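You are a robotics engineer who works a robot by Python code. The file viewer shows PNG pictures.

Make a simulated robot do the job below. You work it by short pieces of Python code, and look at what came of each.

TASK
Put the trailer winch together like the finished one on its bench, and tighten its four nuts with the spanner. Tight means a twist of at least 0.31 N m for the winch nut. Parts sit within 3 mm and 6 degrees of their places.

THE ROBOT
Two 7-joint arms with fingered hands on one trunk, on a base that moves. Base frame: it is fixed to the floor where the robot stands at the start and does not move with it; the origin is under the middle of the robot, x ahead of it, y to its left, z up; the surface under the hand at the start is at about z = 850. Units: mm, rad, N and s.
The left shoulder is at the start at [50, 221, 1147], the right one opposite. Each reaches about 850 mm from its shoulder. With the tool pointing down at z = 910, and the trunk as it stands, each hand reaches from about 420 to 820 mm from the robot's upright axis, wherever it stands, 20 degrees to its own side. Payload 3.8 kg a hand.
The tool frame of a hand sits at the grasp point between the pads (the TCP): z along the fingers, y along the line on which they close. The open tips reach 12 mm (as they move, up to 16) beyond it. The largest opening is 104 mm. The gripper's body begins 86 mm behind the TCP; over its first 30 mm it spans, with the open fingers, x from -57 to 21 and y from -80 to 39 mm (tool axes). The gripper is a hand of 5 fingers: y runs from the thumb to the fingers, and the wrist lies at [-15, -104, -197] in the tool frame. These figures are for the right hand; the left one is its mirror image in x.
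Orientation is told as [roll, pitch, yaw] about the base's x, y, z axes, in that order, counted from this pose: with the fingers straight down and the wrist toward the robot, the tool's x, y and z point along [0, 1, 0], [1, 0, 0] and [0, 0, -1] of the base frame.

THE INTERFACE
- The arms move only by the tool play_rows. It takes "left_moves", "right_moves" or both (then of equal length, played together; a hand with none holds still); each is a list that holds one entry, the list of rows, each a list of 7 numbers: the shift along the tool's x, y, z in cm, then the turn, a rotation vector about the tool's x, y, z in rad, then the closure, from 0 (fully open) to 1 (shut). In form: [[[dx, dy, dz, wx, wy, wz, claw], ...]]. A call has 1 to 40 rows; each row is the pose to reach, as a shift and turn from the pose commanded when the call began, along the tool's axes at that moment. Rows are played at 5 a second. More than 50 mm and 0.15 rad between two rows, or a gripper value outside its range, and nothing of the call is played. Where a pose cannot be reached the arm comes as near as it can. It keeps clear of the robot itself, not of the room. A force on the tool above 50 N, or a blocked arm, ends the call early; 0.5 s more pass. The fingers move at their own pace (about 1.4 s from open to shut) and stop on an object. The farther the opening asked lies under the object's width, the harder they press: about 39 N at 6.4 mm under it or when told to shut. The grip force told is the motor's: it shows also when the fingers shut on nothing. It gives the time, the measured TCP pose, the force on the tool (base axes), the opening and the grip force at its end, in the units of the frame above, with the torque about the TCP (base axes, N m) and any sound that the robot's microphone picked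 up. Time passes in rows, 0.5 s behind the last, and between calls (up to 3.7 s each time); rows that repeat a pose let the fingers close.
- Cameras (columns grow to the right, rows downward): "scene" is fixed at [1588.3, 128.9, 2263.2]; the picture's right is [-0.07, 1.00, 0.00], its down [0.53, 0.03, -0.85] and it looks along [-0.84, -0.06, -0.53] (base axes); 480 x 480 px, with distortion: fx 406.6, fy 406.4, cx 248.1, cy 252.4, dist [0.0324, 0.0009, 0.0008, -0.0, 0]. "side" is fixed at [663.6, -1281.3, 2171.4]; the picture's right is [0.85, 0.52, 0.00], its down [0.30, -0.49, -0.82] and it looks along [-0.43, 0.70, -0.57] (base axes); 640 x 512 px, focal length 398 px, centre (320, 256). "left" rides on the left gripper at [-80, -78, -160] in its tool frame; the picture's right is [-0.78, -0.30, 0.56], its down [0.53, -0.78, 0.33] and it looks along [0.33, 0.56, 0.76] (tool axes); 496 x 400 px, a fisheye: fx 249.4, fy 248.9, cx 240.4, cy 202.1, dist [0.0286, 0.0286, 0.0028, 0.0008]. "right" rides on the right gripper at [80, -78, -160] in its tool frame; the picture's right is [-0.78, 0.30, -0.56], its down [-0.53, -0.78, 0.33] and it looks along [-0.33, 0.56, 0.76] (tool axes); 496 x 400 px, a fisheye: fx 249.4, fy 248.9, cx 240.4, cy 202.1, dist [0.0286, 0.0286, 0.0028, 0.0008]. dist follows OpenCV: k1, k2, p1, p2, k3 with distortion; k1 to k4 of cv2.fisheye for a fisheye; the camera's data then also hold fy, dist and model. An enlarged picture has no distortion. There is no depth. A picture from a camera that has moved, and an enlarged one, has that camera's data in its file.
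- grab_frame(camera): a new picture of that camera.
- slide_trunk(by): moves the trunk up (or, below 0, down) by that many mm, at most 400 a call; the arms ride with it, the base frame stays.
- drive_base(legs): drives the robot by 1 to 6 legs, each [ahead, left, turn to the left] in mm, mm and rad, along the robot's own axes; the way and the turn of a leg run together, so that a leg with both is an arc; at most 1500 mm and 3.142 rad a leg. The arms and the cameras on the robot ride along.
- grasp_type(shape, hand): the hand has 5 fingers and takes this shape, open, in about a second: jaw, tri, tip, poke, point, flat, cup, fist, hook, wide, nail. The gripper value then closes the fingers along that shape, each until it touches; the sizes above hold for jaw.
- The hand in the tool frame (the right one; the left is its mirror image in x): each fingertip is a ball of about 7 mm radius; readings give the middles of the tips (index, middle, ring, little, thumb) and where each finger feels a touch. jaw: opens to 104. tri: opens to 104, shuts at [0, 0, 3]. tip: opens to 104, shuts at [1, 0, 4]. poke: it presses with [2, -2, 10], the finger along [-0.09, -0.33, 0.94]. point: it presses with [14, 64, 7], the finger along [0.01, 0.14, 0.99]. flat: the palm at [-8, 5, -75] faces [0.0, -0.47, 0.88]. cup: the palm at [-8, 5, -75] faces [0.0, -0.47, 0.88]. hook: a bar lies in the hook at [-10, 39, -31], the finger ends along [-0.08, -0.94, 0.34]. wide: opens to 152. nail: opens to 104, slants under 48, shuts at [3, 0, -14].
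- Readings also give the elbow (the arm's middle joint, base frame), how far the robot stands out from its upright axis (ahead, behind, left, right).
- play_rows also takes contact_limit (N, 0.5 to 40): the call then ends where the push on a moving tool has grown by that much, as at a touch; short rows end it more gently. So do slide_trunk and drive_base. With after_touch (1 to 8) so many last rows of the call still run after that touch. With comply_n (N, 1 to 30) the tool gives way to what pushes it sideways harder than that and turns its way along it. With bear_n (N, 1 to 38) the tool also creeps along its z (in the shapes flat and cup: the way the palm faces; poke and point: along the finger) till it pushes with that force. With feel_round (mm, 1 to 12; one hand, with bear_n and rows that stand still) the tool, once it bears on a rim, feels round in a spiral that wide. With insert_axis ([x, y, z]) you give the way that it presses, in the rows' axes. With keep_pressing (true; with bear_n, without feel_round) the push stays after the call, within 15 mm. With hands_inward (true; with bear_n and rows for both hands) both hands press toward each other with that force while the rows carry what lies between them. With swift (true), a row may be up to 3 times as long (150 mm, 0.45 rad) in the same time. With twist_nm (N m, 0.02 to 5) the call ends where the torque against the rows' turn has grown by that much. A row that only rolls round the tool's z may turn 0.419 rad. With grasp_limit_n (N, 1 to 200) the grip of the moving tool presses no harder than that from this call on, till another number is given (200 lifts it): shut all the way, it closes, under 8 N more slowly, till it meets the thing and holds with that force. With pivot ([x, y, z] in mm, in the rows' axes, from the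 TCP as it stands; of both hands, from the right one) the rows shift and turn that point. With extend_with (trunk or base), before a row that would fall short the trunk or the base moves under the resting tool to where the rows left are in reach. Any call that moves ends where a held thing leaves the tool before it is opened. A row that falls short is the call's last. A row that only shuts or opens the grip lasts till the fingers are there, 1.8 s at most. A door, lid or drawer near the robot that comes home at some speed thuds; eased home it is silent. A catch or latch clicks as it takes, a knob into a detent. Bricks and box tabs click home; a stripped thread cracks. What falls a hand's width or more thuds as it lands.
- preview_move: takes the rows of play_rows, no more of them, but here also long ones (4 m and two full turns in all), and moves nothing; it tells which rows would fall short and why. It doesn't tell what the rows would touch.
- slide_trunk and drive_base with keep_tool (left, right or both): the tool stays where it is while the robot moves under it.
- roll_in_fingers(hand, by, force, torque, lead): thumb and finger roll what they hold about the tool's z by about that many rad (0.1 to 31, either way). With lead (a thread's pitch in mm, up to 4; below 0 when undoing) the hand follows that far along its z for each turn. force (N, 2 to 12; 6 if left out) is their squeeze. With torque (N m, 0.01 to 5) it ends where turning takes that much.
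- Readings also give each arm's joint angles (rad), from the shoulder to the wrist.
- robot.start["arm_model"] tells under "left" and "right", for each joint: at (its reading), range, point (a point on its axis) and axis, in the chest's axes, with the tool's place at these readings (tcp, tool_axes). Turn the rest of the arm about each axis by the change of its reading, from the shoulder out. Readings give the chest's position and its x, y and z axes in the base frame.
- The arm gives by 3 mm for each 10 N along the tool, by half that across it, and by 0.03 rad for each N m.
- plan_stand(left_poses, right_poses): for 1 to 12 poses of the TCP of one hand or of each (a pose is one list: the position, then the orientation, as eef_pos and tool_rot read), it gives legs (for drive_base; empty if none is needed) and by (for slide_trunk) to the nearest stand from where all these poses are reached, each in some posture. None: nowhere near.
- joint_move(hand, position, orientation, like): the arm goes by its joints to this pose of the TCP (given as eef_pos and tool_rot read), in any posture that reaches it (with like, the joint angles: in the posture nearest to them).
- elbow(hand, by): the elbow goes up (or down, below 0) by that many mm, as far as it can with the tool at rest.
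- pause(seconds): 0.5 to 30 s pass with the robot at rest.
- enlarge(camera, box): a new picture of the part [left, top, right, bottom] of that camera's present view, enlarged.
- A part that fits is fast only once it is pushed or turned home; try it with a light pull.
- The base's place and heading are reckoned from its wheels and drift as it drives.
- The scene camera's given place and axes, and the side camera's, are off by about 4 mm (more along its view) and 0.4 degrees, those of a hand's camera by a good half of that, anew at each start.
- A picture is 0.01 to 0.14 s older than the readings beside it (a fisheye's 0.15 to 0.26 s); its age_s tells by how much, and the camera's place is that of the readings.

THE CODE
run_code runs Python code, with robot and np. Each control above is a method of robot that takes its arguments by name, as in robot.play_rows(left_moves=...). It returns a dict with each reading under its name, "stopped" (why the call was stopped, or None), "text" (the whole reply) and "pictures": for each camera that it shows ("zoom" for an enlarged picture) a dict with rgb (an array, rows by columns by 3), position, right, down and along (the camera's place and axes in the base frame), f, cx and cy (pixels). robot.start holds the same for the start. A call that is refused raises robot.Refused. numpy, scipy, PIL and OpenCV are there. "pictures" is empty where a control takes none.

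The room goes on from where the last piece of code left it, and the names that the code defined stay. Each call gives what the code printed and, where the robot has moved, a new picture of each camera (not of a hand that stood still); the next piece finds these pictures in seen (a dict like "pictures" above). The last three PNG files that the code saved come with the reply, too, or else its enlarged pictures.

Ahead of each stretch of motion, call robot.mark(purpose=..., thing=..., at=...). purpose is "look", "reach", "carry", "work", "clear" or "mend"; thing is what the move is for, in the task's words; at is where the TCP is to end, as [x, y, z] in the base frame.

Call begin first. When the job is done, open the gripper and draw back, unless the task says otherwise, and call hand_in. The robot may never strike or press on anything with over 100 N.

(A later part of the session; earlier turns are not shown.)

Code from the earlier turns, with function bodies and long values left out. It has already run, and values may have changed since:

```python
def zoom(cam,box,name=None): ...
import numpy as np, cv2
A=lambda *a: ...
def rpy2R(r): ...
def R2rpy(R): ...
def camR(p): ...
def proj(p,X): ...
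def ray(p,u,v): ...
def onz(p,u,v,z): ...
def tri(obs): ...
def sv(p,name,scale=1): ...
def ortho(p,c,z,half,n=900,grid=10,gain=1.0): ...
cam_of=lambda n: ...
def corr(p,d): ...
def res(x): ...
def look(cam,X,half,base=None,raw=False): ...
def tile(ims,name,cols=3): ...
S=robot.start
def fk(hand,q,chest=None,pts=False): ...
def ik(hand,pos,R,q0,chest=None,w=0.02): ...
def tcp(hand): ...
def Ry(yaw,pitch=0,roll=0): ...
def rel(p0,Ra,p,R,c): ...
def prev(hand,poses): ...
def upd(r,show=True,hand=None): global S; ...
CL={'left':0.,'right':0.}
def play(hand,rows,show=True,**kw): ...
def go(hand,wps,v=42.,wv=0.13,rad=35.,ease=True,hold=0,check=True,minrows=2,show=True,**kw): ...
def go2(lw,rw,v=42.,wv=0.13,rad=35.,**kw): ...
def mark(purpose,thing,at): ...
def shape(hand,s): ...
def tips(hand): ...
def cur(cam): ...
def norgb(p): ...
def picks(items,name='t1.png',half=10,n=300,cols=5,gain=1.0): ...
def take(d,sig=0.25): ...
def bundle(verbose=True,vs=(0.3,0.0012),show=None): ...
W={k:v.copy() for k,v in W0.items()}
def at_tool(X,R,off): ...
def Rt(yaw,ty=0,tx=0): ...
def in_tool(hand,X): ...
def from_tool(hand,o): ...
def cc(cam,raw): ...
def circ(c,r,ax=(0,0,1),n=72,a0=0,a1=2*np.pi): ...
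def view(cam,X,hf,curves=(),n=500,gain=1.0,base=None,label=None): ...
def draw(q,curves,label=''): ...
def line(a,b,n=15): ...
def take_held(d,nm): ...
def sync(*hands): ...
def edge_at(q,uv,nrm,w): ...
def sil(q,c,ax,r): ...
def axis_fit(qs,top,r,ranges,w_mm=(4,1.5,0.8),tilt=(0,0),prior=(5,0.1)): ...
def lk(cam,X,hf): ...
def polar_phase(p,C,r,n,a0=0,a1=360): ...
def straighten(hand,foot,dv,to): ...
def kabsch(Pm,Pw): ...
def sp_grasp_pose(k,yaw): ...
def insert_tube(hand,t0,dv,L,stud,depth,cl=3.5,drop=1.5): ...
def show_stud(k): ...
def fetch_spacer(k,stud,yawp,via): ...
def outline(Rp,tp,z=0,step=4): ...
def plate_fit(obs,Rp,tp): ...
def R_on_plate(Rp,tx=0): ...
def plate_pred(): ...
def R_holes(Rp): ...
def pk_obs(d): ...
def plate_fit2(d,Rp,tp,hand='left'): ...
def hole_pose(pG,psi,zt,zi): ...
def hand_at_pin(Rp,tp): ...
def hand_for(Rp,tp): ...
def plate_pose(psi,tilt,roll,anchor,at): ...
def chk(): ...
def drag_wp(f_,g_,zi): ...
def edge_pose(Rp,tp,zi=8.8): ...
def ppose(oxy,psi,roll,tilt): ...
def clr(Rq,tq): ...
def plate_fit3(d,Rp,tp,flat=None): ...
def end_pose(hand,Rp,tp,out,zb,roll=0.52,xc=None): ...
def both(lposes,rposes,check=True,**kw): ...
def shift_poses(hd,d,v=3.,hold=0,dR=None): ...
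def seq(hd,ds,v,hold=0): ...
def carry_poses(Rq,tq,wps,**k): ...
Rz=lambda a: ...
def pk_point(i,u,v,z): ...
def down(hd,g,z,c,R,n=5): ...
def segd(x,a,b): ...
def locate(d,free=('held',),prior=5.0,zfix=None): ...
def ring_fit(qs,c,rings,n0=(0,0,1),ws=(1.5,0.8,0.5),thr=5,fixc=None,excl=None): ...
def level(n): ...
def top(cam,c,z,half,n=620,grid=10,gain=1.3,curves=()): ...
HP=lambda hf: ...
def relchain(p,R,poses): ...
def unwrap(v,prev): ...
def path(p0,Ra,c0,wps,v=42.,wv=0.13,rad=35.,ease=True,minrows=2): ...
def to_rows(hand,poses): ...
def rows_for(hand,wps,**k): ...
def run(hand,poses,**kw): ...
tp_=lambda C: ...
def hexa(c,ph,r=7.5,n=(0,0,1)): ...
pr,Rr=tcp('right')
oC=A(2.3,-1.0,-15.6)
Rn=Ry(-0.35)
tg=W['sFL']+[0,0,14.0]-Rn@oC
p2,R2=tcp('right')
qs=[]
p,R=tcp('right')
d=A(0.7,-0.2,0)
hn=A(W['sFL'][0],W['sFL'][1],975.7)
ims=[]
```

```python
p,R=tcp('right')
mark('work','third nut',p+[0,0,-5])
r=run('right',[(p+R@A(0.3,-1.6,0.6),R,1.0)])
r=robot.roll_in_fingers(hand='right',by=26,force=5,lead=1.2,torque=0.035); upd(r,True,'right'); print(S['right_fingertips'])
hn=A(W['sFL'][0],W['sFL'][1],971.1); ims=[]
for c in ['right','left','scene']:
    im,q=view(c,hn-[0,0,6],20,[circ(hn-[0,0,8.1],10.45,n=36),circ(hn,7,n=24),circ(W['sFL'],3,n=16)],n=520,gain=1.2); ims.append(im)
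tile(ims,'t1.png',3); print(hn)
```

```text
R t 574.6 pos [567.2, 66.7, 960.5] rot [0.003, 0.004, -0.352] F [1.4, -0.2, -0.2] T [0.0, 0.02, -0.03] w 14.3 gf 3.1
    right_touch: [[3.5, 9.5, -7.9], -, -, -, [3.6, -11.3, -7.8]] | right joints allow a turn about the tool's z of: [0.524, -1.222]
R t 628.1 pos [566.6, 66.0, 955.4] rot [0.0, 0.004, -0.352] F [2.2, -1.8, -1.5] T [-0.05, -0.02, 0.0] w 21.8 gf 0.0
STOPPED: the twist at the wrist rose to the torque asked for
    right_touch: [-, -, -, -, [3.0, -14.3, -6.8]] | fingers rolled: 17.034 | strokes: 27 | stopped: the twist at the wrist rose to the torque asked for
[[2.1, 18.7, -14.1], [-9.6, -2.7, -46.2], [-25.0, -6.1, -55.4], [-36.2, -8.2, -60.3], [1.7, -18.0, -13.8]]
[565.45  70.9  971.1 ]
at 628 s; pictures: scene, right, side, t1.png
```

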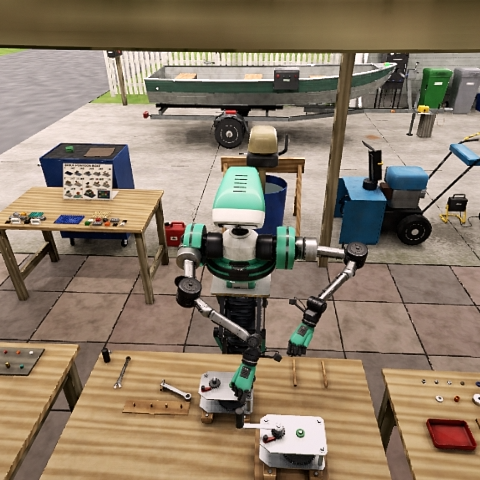

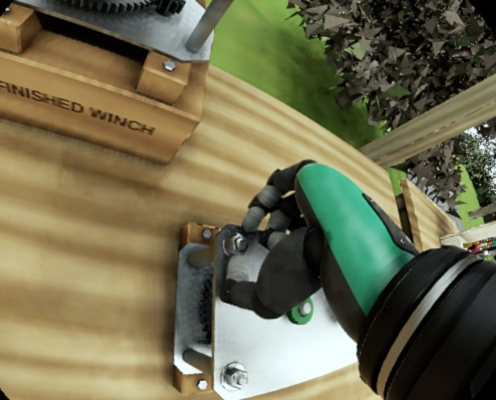

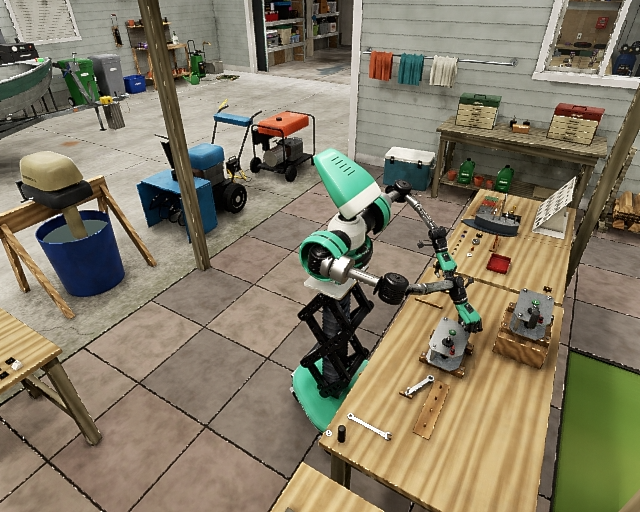

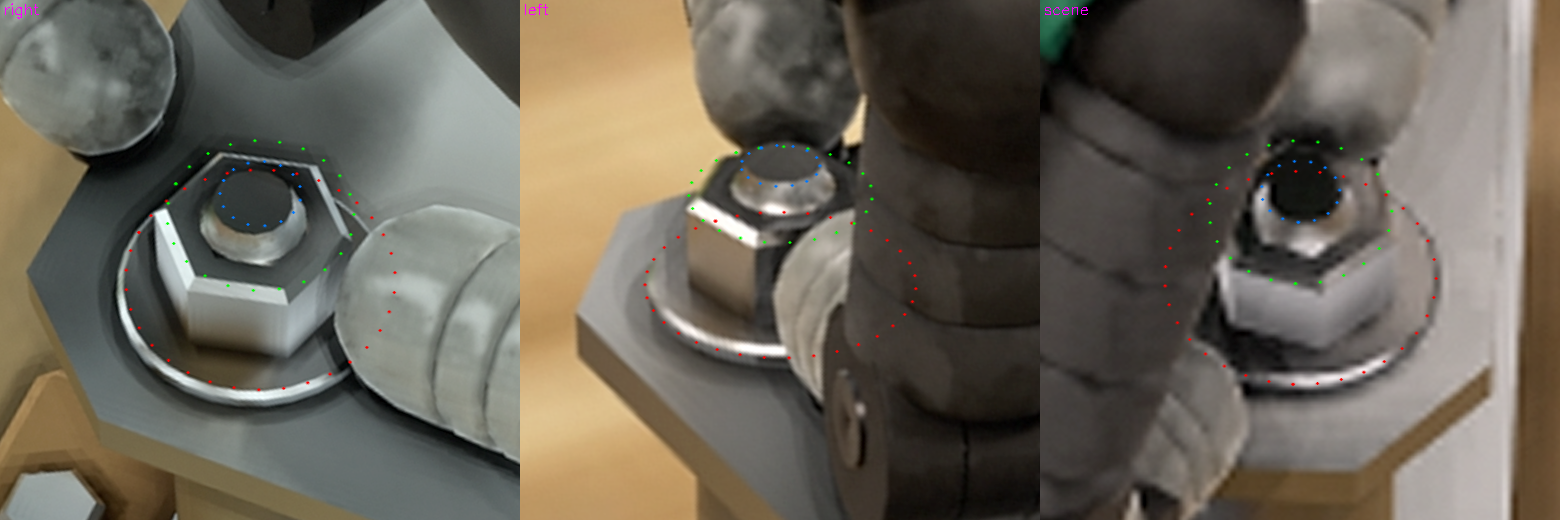

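```python
p,R=tcp('right'); c1=1-26/104; CL['right']=c1
hub=A(502.8,-181.7,868.4); th=np.radians(-115.0); u=A(np.cos(th),np.sin(th),0)
RK=Ry(th+np.pi/2); gk=hub+43*u
tg=A(gk[0],gk[1],935)
mark('reach','crank',tg)
ps=[(p+[0,0.5,1],R,c1)]+path(p+[0,0.5,1],R,c1,[(p+[0,0,70],R,c1),(A(495,-195,1030),RK,c1),(tg,RK,c1)],v=38,rad=[45,55])
r=run('right',ps)
shape('right','tri')
cv=[circ(hub,14),circ(hub,8.3),line(hub+14*u+7.25*A(-u[1],u[0],0),hub+124*u+7.25*A(-u[1],u[0],0)),line(hub+14*u-7.25*A(-u[1],u[0],0),hub+124*u-7.25*A(-u[1],u[0],0))]
im=top('right',(gk[0]-5,gk[1]-10),868.4,85,n=750,curves=cv)
im2=top('side',(gk[0]-5,gk[1]-10),868.4,85,n=750,curves=cv)
tile([im,im2],'t1.png',2)
```

```text
R t 631.4 pos [481.9, -219.2, 934.4] rot [0.0, -0.001, -0.434] F [-0.3, 0.4, 0.3] T [0.03, -0.01, 0.0] w 26.2 gf 0.0
    right joints allow a turn about the tool's z of: [5.061, -1.047]
right tri [[7.6, 54.6, 4.7], [-9.2, 56.1, 4.7], [-24.8, -7.8, -55.9], [-35.9, -9.0, -62.0], [0.9, -57.8, 2.4]] 98.5
at 632 s; pictures: scene, right, side, t1.png
```

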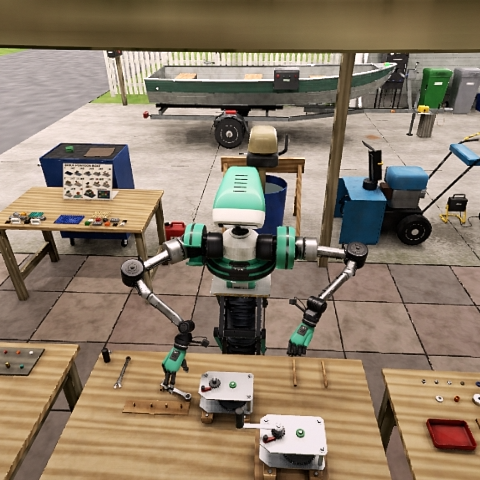

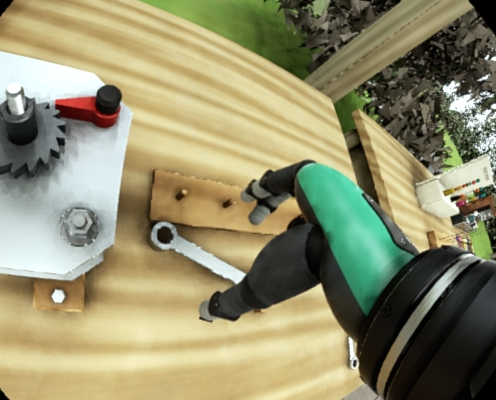

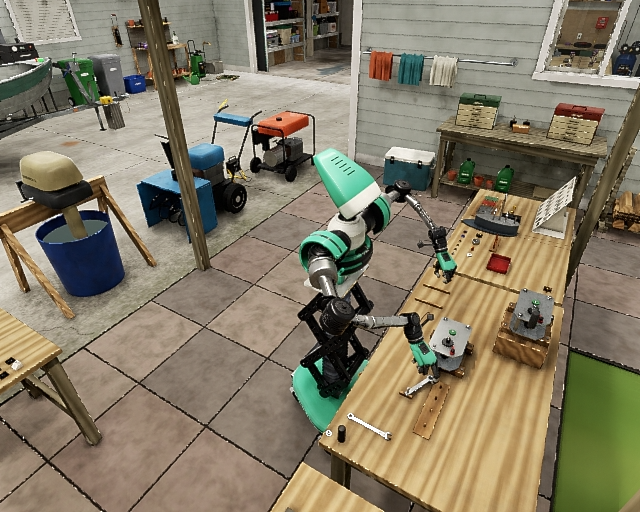

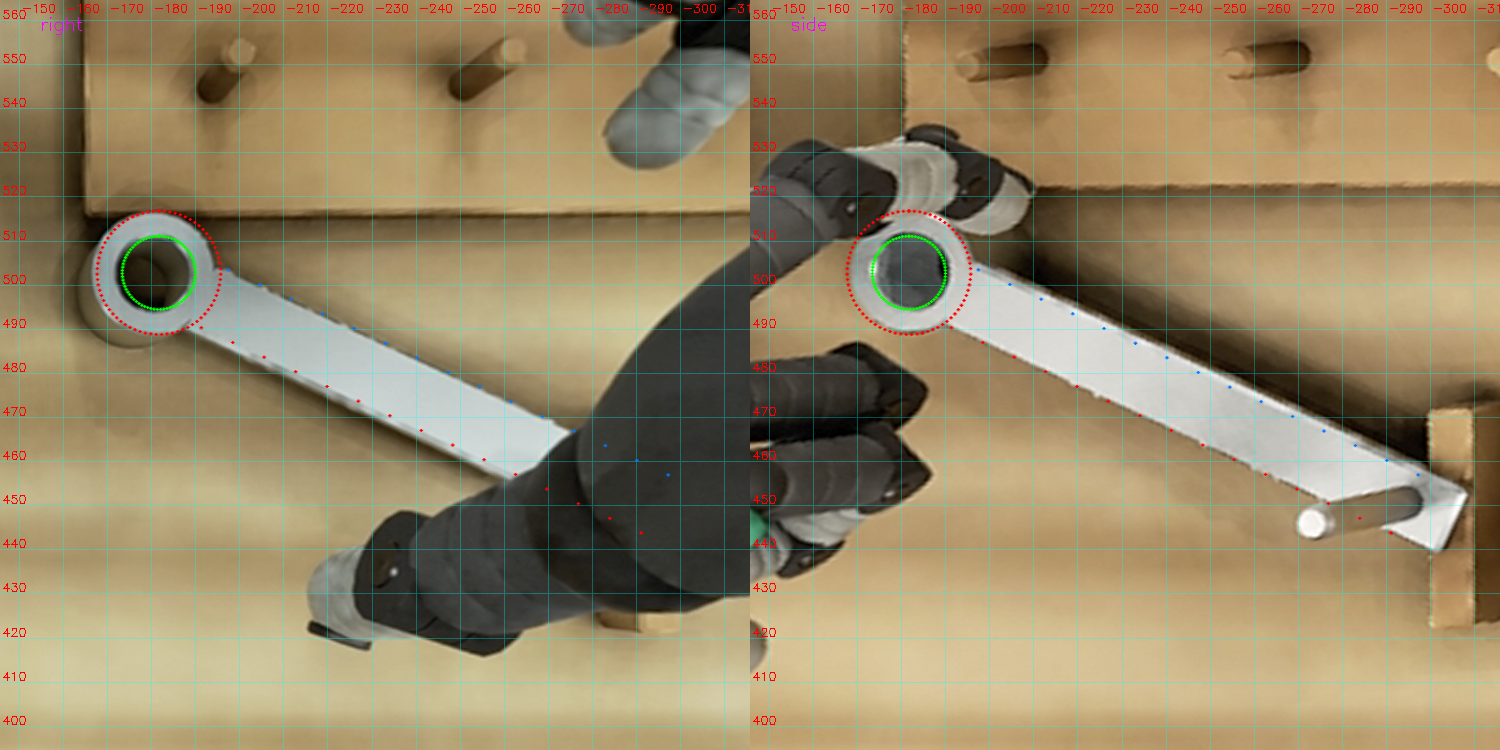

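```python
hubR=A(502.9,-180.8,868.4); gk=hubR+43*u; tg=A(gk[0],gk[1],869.2)+RK@A(0,0.5,0)
c2=1-32/104
mark('reach','crank',tg)
r=go('right',[(tg+[0,0,30],RK,1-45/104),(tg+[0,0,12],RK,c2),(tg,RK,c2)],v=9,rad=5,contact_limit=4,hold=1)
print(S['right_fingertips']); print(tips('right')[[0,1,4]])
T=tips('right'); ims=[]
for c in ['right','scene','side']:
    im,q=view(c,A(gk[0],gk[1],866),40,[],n=520,gain=1.2)
    ims.append(draw(q,[circ(T[i],7,ax=T[i]-q['position'],n=36) for i in (0,1,4)]+cv[2:],c))
tile(ims,'t1.png',3)
```

```text
R t 635.5 pos [486.0, -219.5, 869.5] rot [0.0, -0.003, -0.434] F [-0.7, -0.8, 0.0] T [-0.01, 0.03, 0.04] w 31.7 gf 0.1
    right joints allow a turn about the tool's z of: [5.236, -1.047]
[[9.1, 23.3, 4.7], [-9.4, 22.2, 3.7], [-25.1, -7.1, -55.2], [-35.4, -7.6, -61.4], [0.0, -24.3, 3.1]]
[[ 510.98 -221.05  864.87]
 [ 502.2  -237.37  865.87]
 [ 463.96 -209.29  866.33]]
at 636 s; pictures: scene, right, side, t1.png
```

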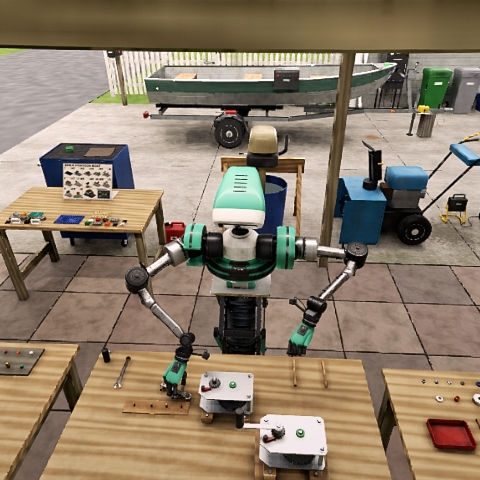

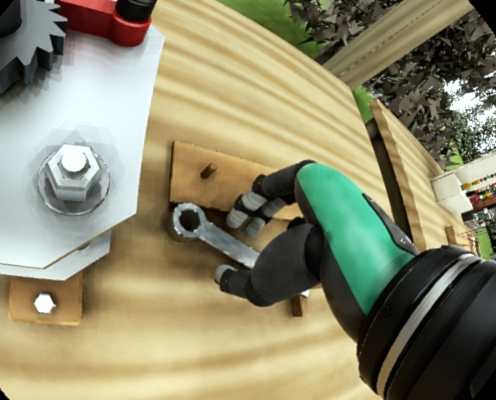

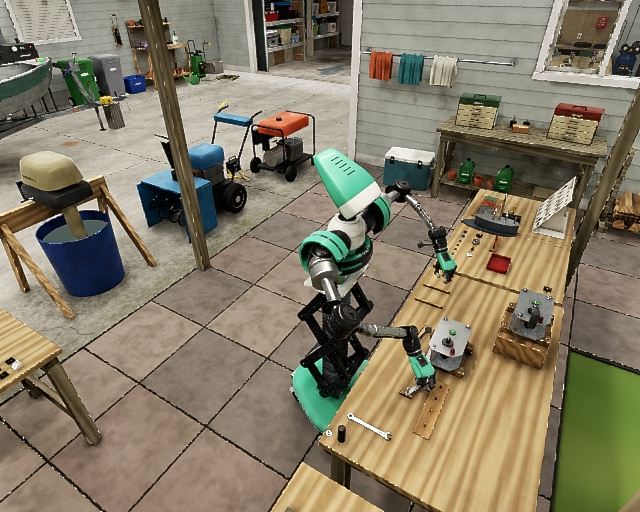

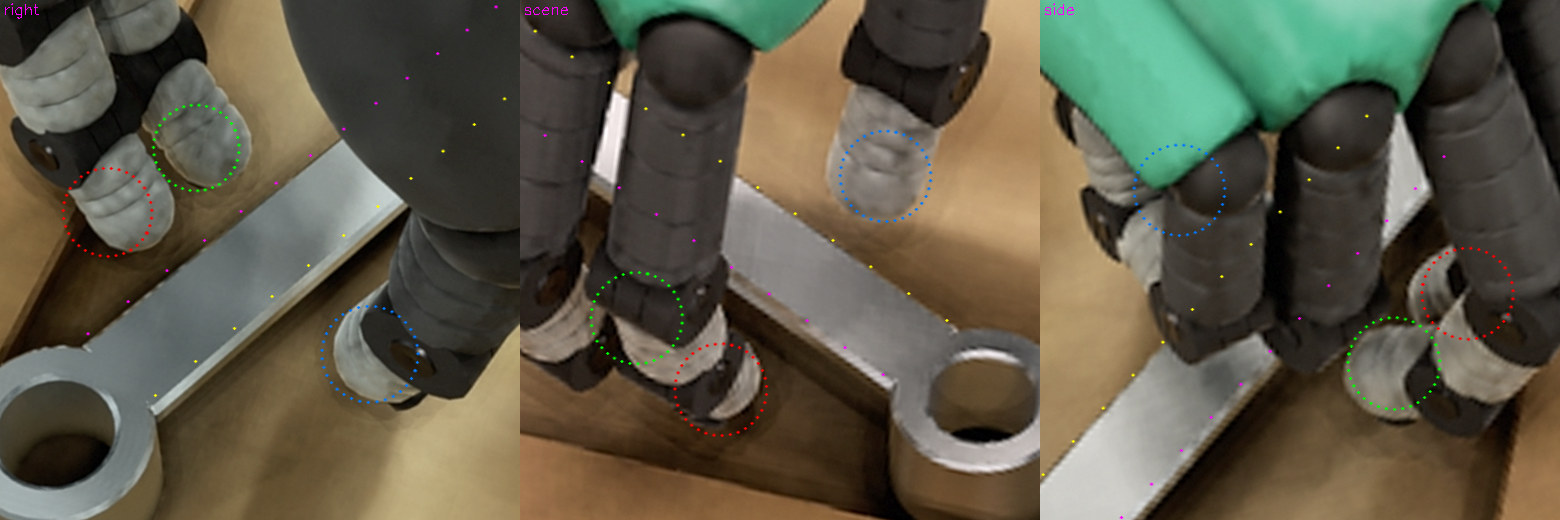

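```python
p,R=tcp('right')
mark('reach','crank',p)
r=play('right',[[0,-0.1,0.02,0,0,0,1-18/104],[0,-0.1,0.02,0,0,0,1.0],[0,-0.1,0.02,0,0,0,1.0]],grasp_limit_n=11)
print(S['right_fingertips'])
p,R=tcp('right'); pg=p.copy()
mark('carry','crank',p+[0,0,20])
r=go('right',[(p+[0,0,20],None,None)],v=7,hold=1)
print(S['right_fingertips'])
dz=tcp('right')[0]-pg; ims=[]
cv2_=[c+dz for c in cv]+[circ(A(450.4,-294,895.9)+dz,3.5,n=16)]
for c,X,hf in [('right',hub+dz+15*u,45),('scene',hub+dz+60*u,85),('side',hub+dz+60*u,85)]:
    im,q=view(c,X,hf,cv2_,n=520,gain=1.2); ims.append(im)
tile(ims,'t1.png',3)
```

```text
R t 637.4 pos [484.0, -219.1, 867.4] rot [0.0, -0.003, -0.434] F [-1.4, 0.9, 0.3] T [0.03, 0.02, 0.03] w 12.9 gf 10.9
    left_mean force: [0.17, 0.13, 0.3] | right_mean force: [-0.34, -0.18, -0.06] | right_touch: [[8.7, 9.1, 2.9], [-9.3, 9.5, 4.4], -, -, [-0.1, -7.3, 2.8]] | right joints allow a turn about the tool's z of: [5.585, -1.047]
[[8.8, 14.4, 4.3], [-9.4, 13.8, 3.7], [-24.4, -7.3, -61.9], [-35.3, -7.9, -67.3], [0.0, -11.6, 2.7]]
R t 638.7 pos [484.7, -219.5, 888.9] rot [0.0, -0.003, -0.434] F [-0.1, 0.2, -1.5] T [0.01, 0.07, 0.02] w 11.8 gf 11.2
    right_touch: [[8.7, 8.7, 3.7], [-8.9, 9.1, 3.9], -, -, [-0.2, -7.3, 2.6]] | right joints allow a turn about the tool's z of: [5.061, -1.047]
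[[8.2, 14.2, 4.0], [-9.4, 13.8, 3.7], [-24.8, -4.9, -65.3], [-37.5, -6.3, -69.6], [0.0, -11.6, 2.7]]
at 639 s; pictures: scene, right, side, t1.png
```

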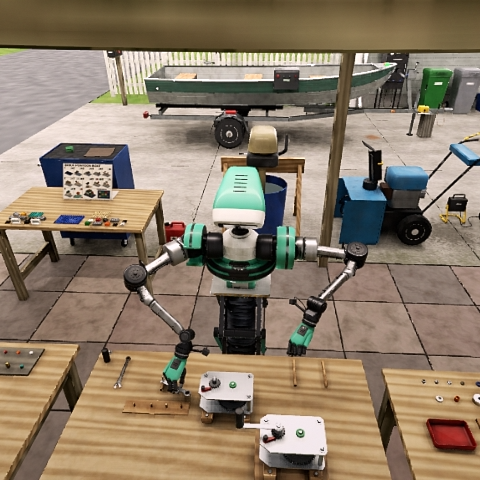

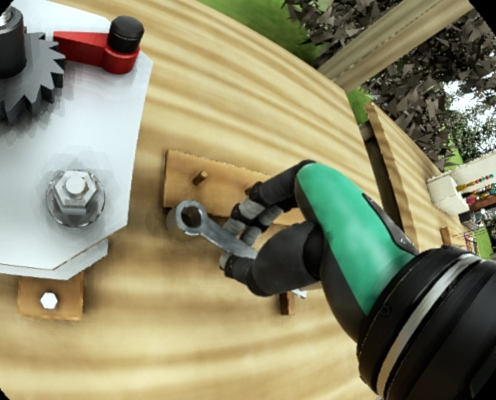

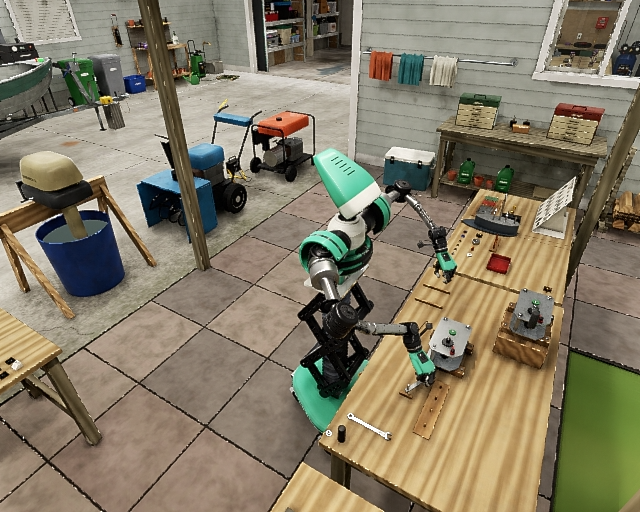

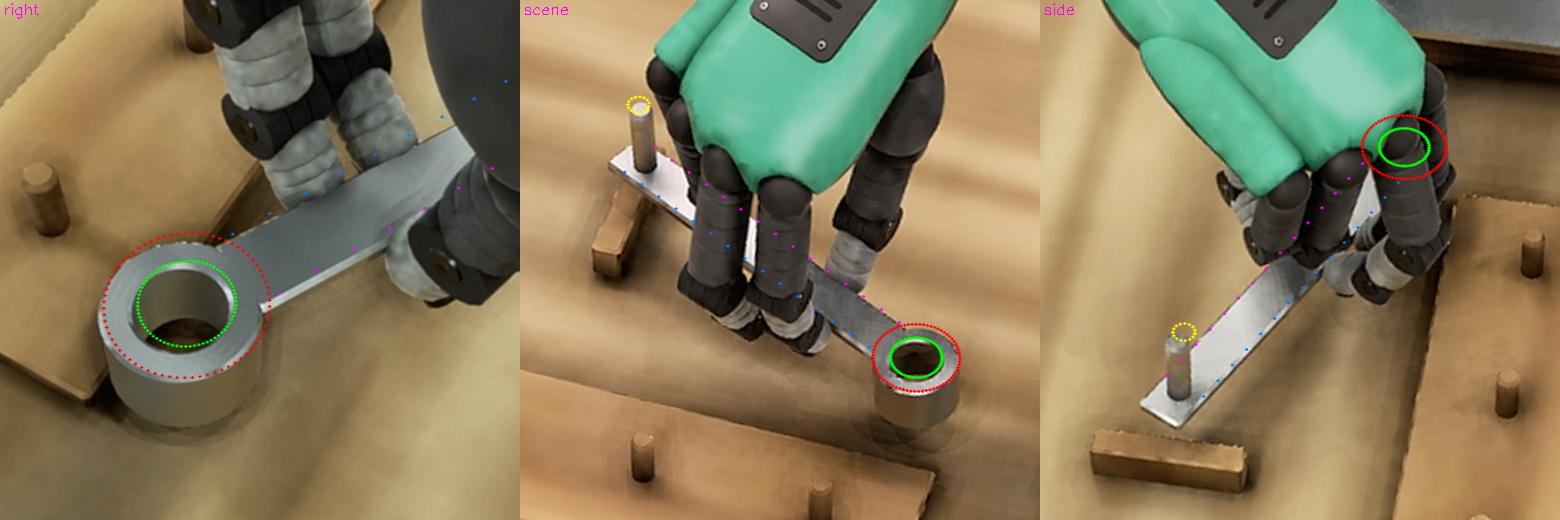

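```python
p,R=tcp('right'); oH=R.T@(hubR+dz+[0,0,-1.2]-p); print(oH)
tg=A(W['pin'][0],W['pin'][1],1015.5)-RK@oH
mark('carry','crank',tg)
r=go('right',[(A(p[0],p[1]+8,1040),RK,None),(tg+[0,0,25],RK,None),(tg+[0,0,12],RK,None)],v=26,rad=[55,9])
r=go('right',[(tg,RK,None)],v=5,contact_limit=3,hold=1)
p2,R2=tcp('right'); W['held']=p2+R2@oH; W['cpin']=W['held']+124*u+[0,0,27.5]
picks([('right','held',18),('left','held',18),('scene','held',18),('side','held',18),('right','sNL',10),('right','axle',10),('right','sFL',10),('side','cpin',10),('left','sNL',10),('left','axle',10),('left','sFL',10),('scene','cpin',10)],gain=1.2,n=360,cols=4)
```

```text
[42.7   1.04  0.2 ]
R t 641.5 pos [500.7, -104.2, 1028.8] rot [-0.003, 0.008, -0.445] F [0.3, -0.4, -0.4] T [0.02, -0.03, -0.01] w 11.9 gf 10.7
    right_touch: [[7.7, 8.8, 3.7], [-9.2, 9.7, 4.2], -, -, [-1.0, -8.1, 2.7]] | right joints allow a turn about the tool's z of: [4.887, -1.222]
R t 643.1 pos [500.8, -102.9, 1013.7] rot [0.002, 0.0, -0.436] F [0.1, 0.4, -1.7] T [0.01, 0.01, -0.03] w 11.9 gf 11.1
    right_touch: [[7.8, 8.6, 3.4], [-7.7, 8.9, 4.4], -, -, [-0.3, -7.0, 3.2]] | right joints allow a turn about the tool's z of: [4.887, -1.222]
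at 643 s; pictures: scene, right, side, t1.png
```

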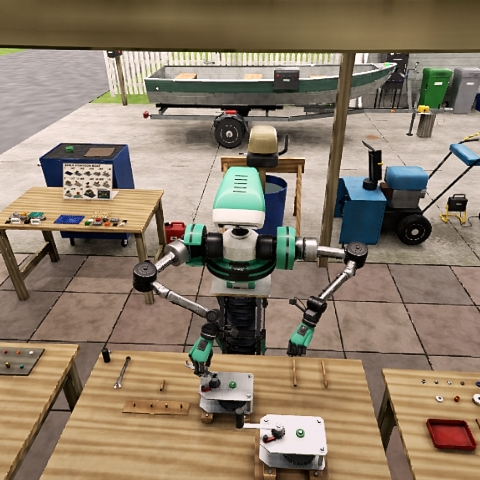

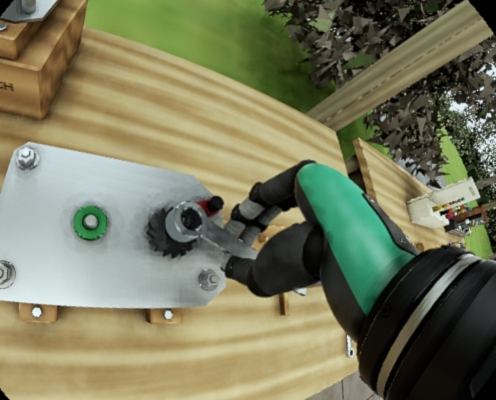

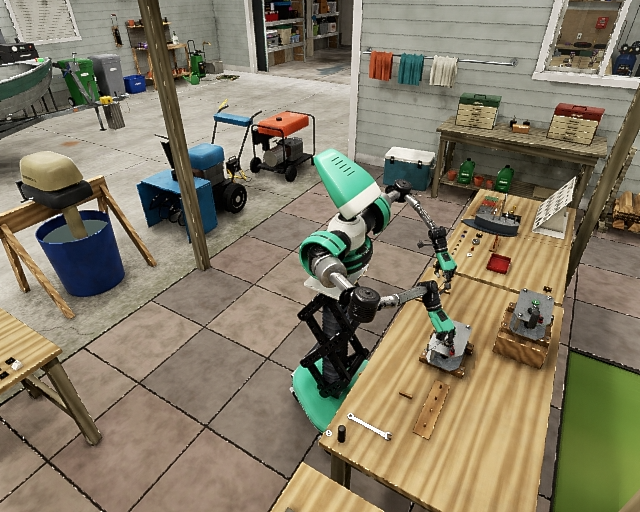

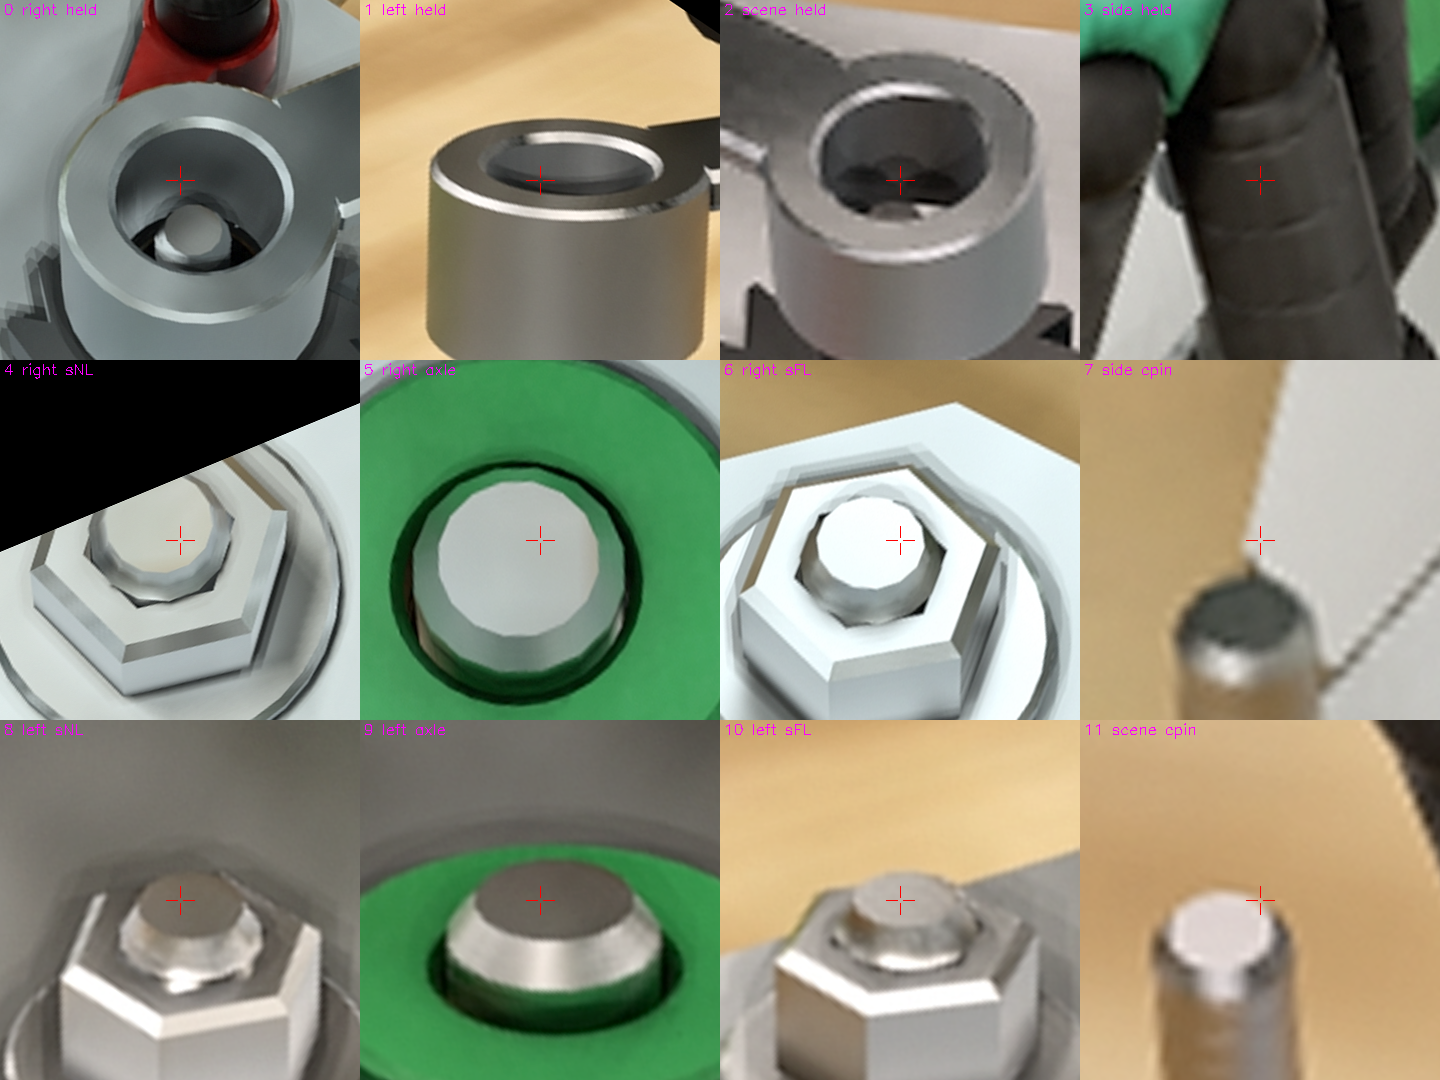

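```python
locate({0:(199,194),1:(569,163),2:(902,152),4:(160,521),5:(519,558),6:(871,543),7:(1243,611),8:(192,904),9:(554,899),10:(906,899),11:(1221,930)},free=('held','cpin'))
hn=W['held']; ims=[];qs=[]
for c in ['right','left','scene']:
    im,q=view(c,hn-[0,0,14],30,[circ(hn-[0,0,0.6],14,n=36),circ(hn-[0,0,18],14,n=36),circ(W['pin'],3,n=16),circ(W['pin']-[0,0,12.4],8,n=30)],n=520,gain=1.2); ims.append(im); qs.append(q)
tile(ims,'t1.png',3); print(W['pin']-hn, W['cpin']-hn)
c_,n_,ims=ring_fit(qs,hn,[(14,0.7,'far'),(13.3,0,'near'),(14,17.8,'near'),(9.1,0,'far')])
tile(ims,'t2.png',3)
```

```text
left view [-0.3  -0.74  1.56] [0.71 0.02 0.31]
right view [ 0.41 -0.46  0.51] [-1.3  -3.39 -0.36]
res(sigma) [0.1 0.1 0.5 0.3 0.3 0.3 0.2 0.3 0.1 0.5 0.2]
held [ 517.59  -64.98 1015.5 ] moved [-2.19 -0.34  1.92]
cpin [ 466.89 -179.35 1037.63] moved [-0.49 -2.33 -3.45]
[ 1.17 -0.34 -9.74] [ -50.7  -114.37   22.13]
centre [ 517.59  -65.04 1015.59] axis [0.001, -0.05, 0.999] median res 0.07
at 643 s; pictures: t1.png, t2.png
```

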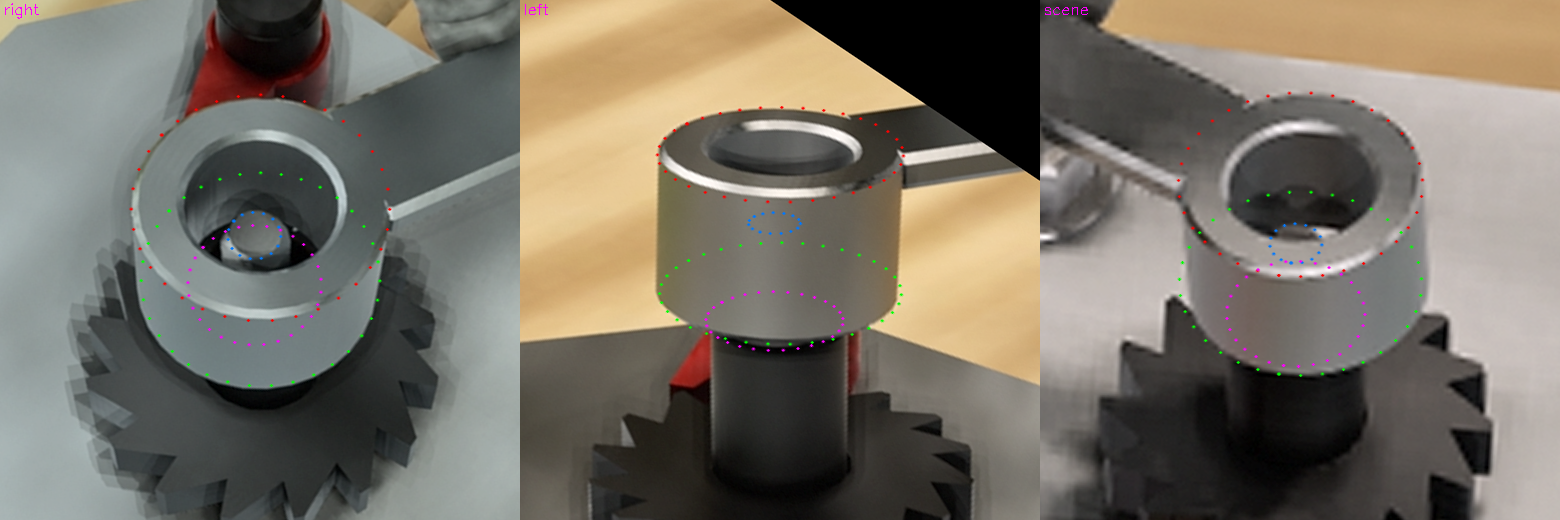

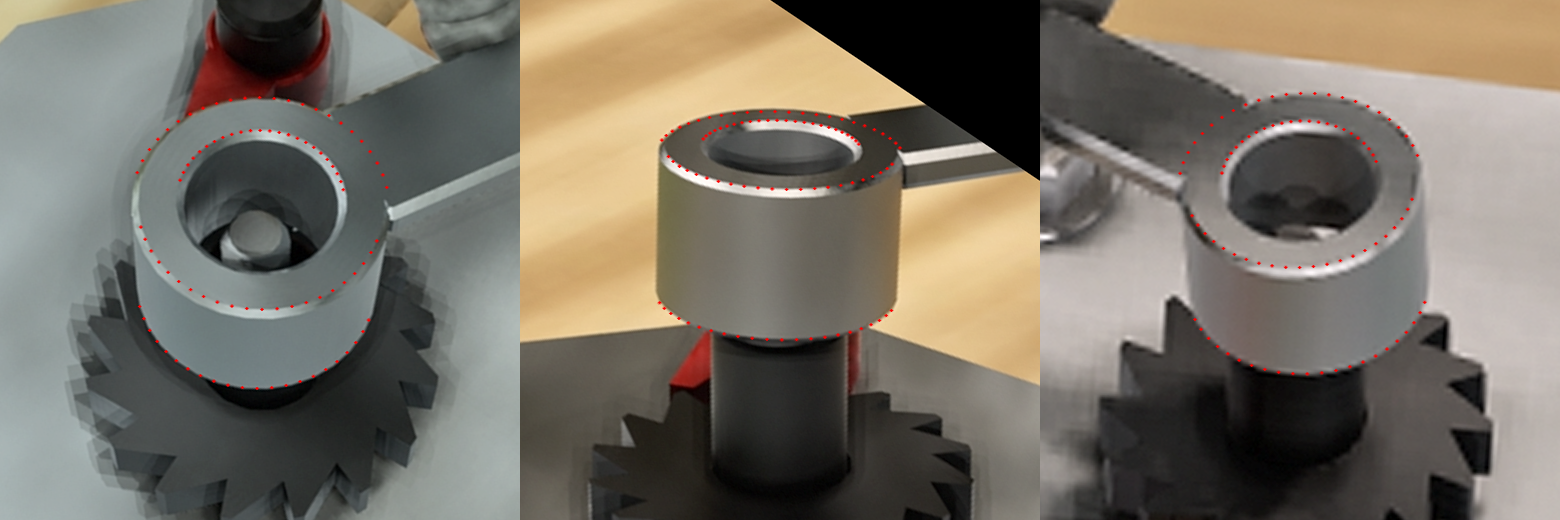

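```python
p,R=tcp('right'); n_=A(-0.004,-0.047,1); n_/=np.linalg.norm(n_)
hb=c_-18.5*n_; L=level(n_); tb=A(518.45,-65.5,hb[2]-0.5)
p1=tb+L@(p-hb); R1=L@R; print(p1-p)
mark('carry','crank',p1+[0,0,-22.5])
r=go('right',[(p1,R1,None),(p1+[0,0,-24.5],R1,None)],v=3.0,wv=0.03,rad=1,contact_limit=3,hold=1)
print(S['right_fingertips'])
hn=A(518.6,-65.4,992.8); ims=[]; print(tcp('right')[0]-p1)
for c in ['right','left','scene']:
    im,q=view(c,hn-[0,0,8],32,[circ(hn-[0,0,0.6],14,n=36),circ(hn-[0,0,18],14,n=36),circ(W['pin'],3,n=16)],n=520,gain=1.2); ims.append(im)
tile(ims,'t1.png',3)
```

```text
[ 0.86 -0.51  1.37]
R t 646.1 pos [499.5, -102.2, 991.8] rot [-0.039, -0.023, -0.433] F [-0.4, 0.0, -1.2] T [0.03, 0.02, 0.04] w 11.0 gf 10.5
    right_touch: [[6.7, 9.3, -3.4], [-7.7, 8.9, 4.2], -, -, [0.2, -7.1, 1.7]] | right joints allow a turn about the tool's z of: [4.712, -1.222]
[[8.0, 9.8, 1.2], [-8.9, 12.7, 3.9], [-24.8, -4.9, -65.3], [-37.5, -6.3, -69.6], [1.5, -11.9, 3.6]]
[ -2.16   1.21 -23.27]
at 646 s; pictures: scene, right, side, t1.png
```

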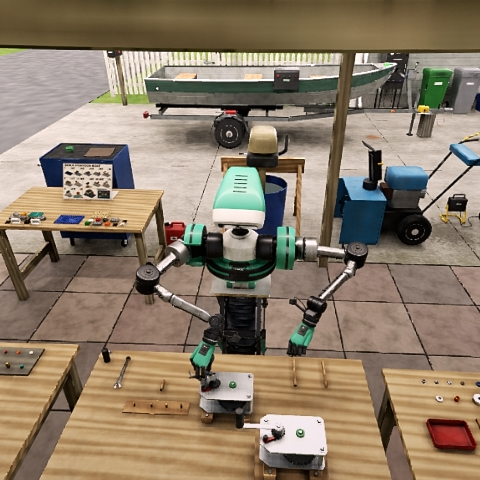

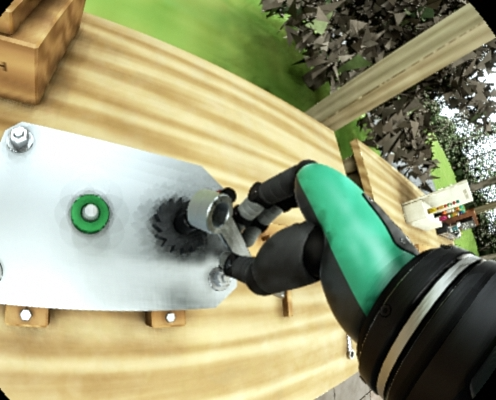

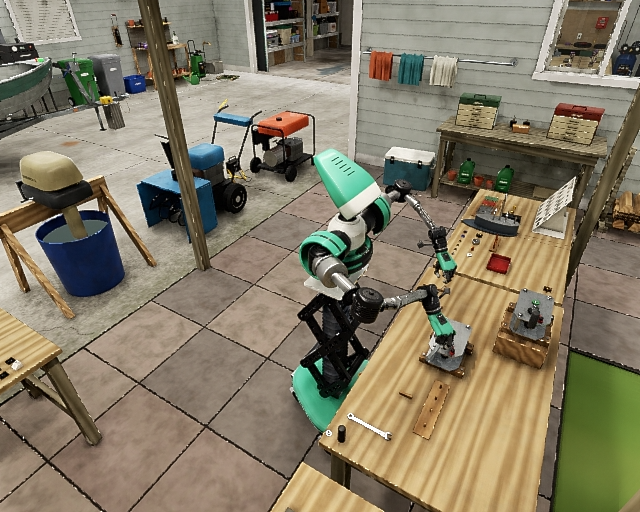

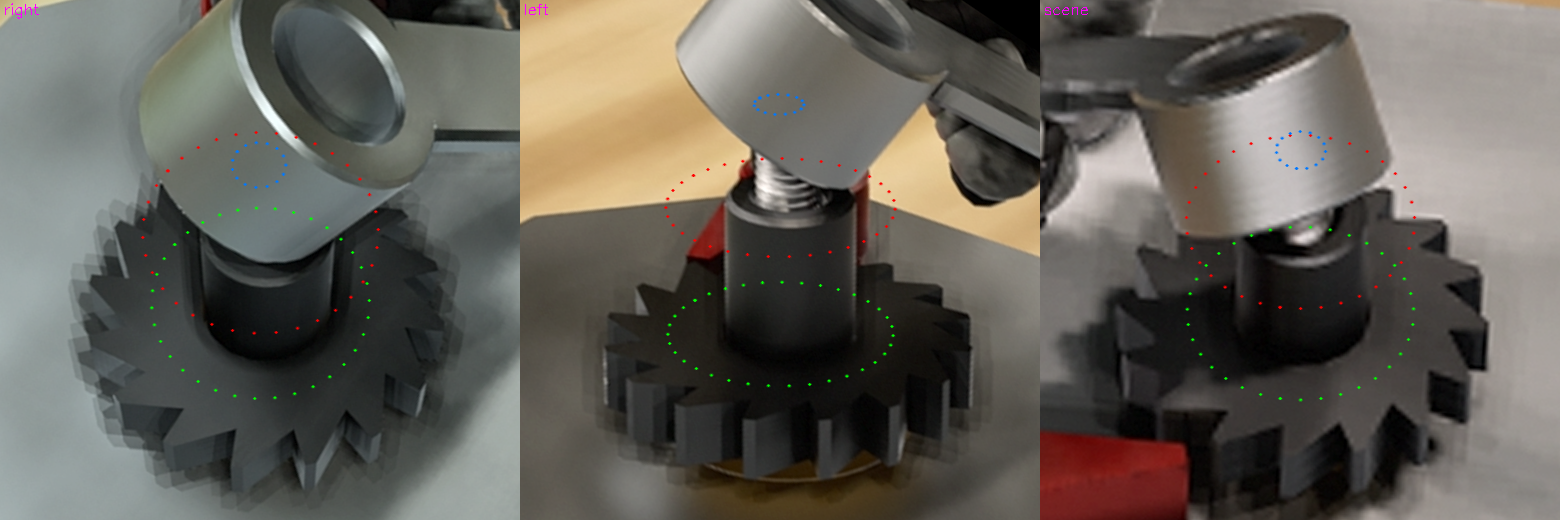

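```python
ims=[]; X=A(497,-110,988)
for c,hf in [('right',60),('left',75),('scene',90),('side',90)]:
    try: im,q=view(c,X,hf,[],n=700,gain=1.3); ims.append(im)
    except Exception as e: print(c,e); ims.append(cv2.resize(cur(c)['rgb'],(700,700)))
tile(ims,'t1.png',2); print(tips('right')[[0,1,4]])
```

```text
[[ 511.76  -99.11  990.51]
 [ 507.3  -115.77  988.54]
 [ 489.35  -96.01  987.87]]
at 646 s; pictures: t1.png
```

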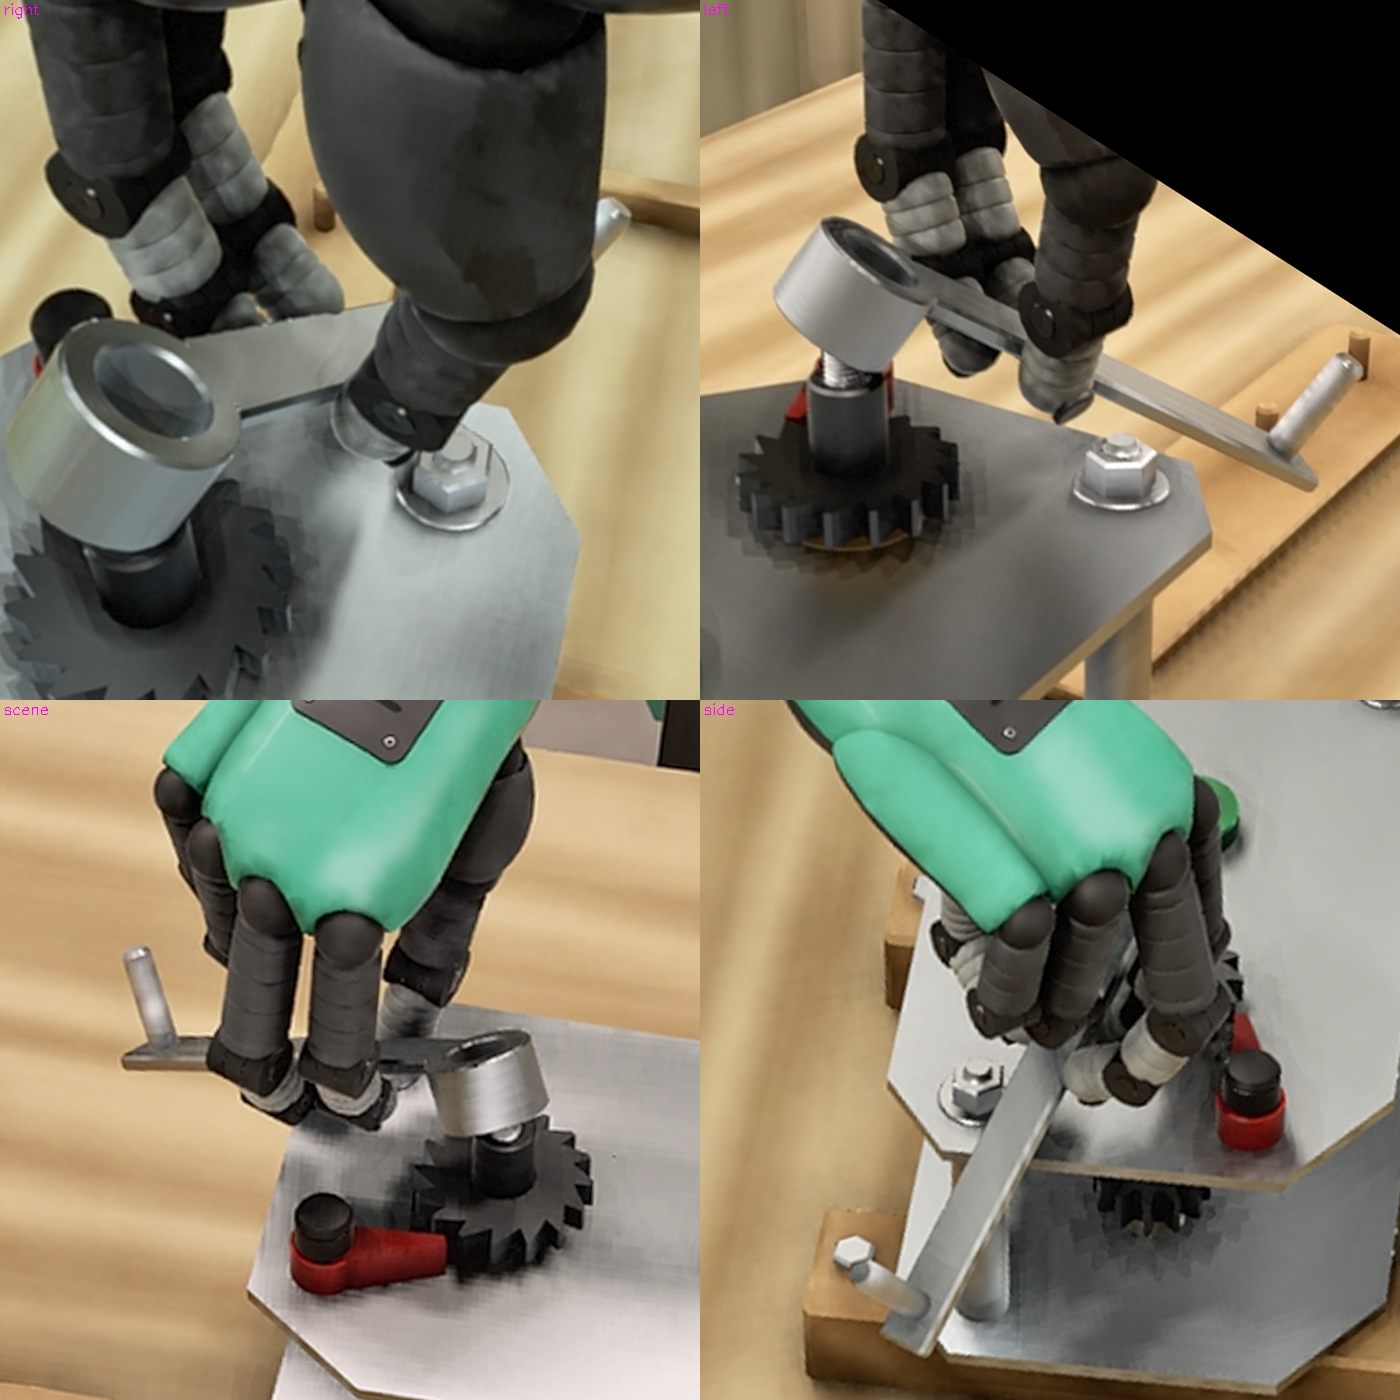

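```python
a0=np.radians(30); n0=np.cos(a0)*A(0,0,1)+np.sin(a0)*u; e0=np.cos(a0)*u-np.sin(a0)*A(0,0,1)
W['held']=A(514.5,-73,1014); W['cpin']=W['held']+124*e0+27.5*n0
picks([('right','held',20),('left','held',20),('scene','held',20),('left','cpin',20),('right','sNR',10),('right','axle',10),('right','sFL',10),('side','cpin',20),('left','sNL',10),('left','axle',10),('left','sNR',10),('scene','cpin',20)],gain=1.3,n=360,cols=4)
```

```text
left cpin not in view
at 646 s; pictures: t1.png
```

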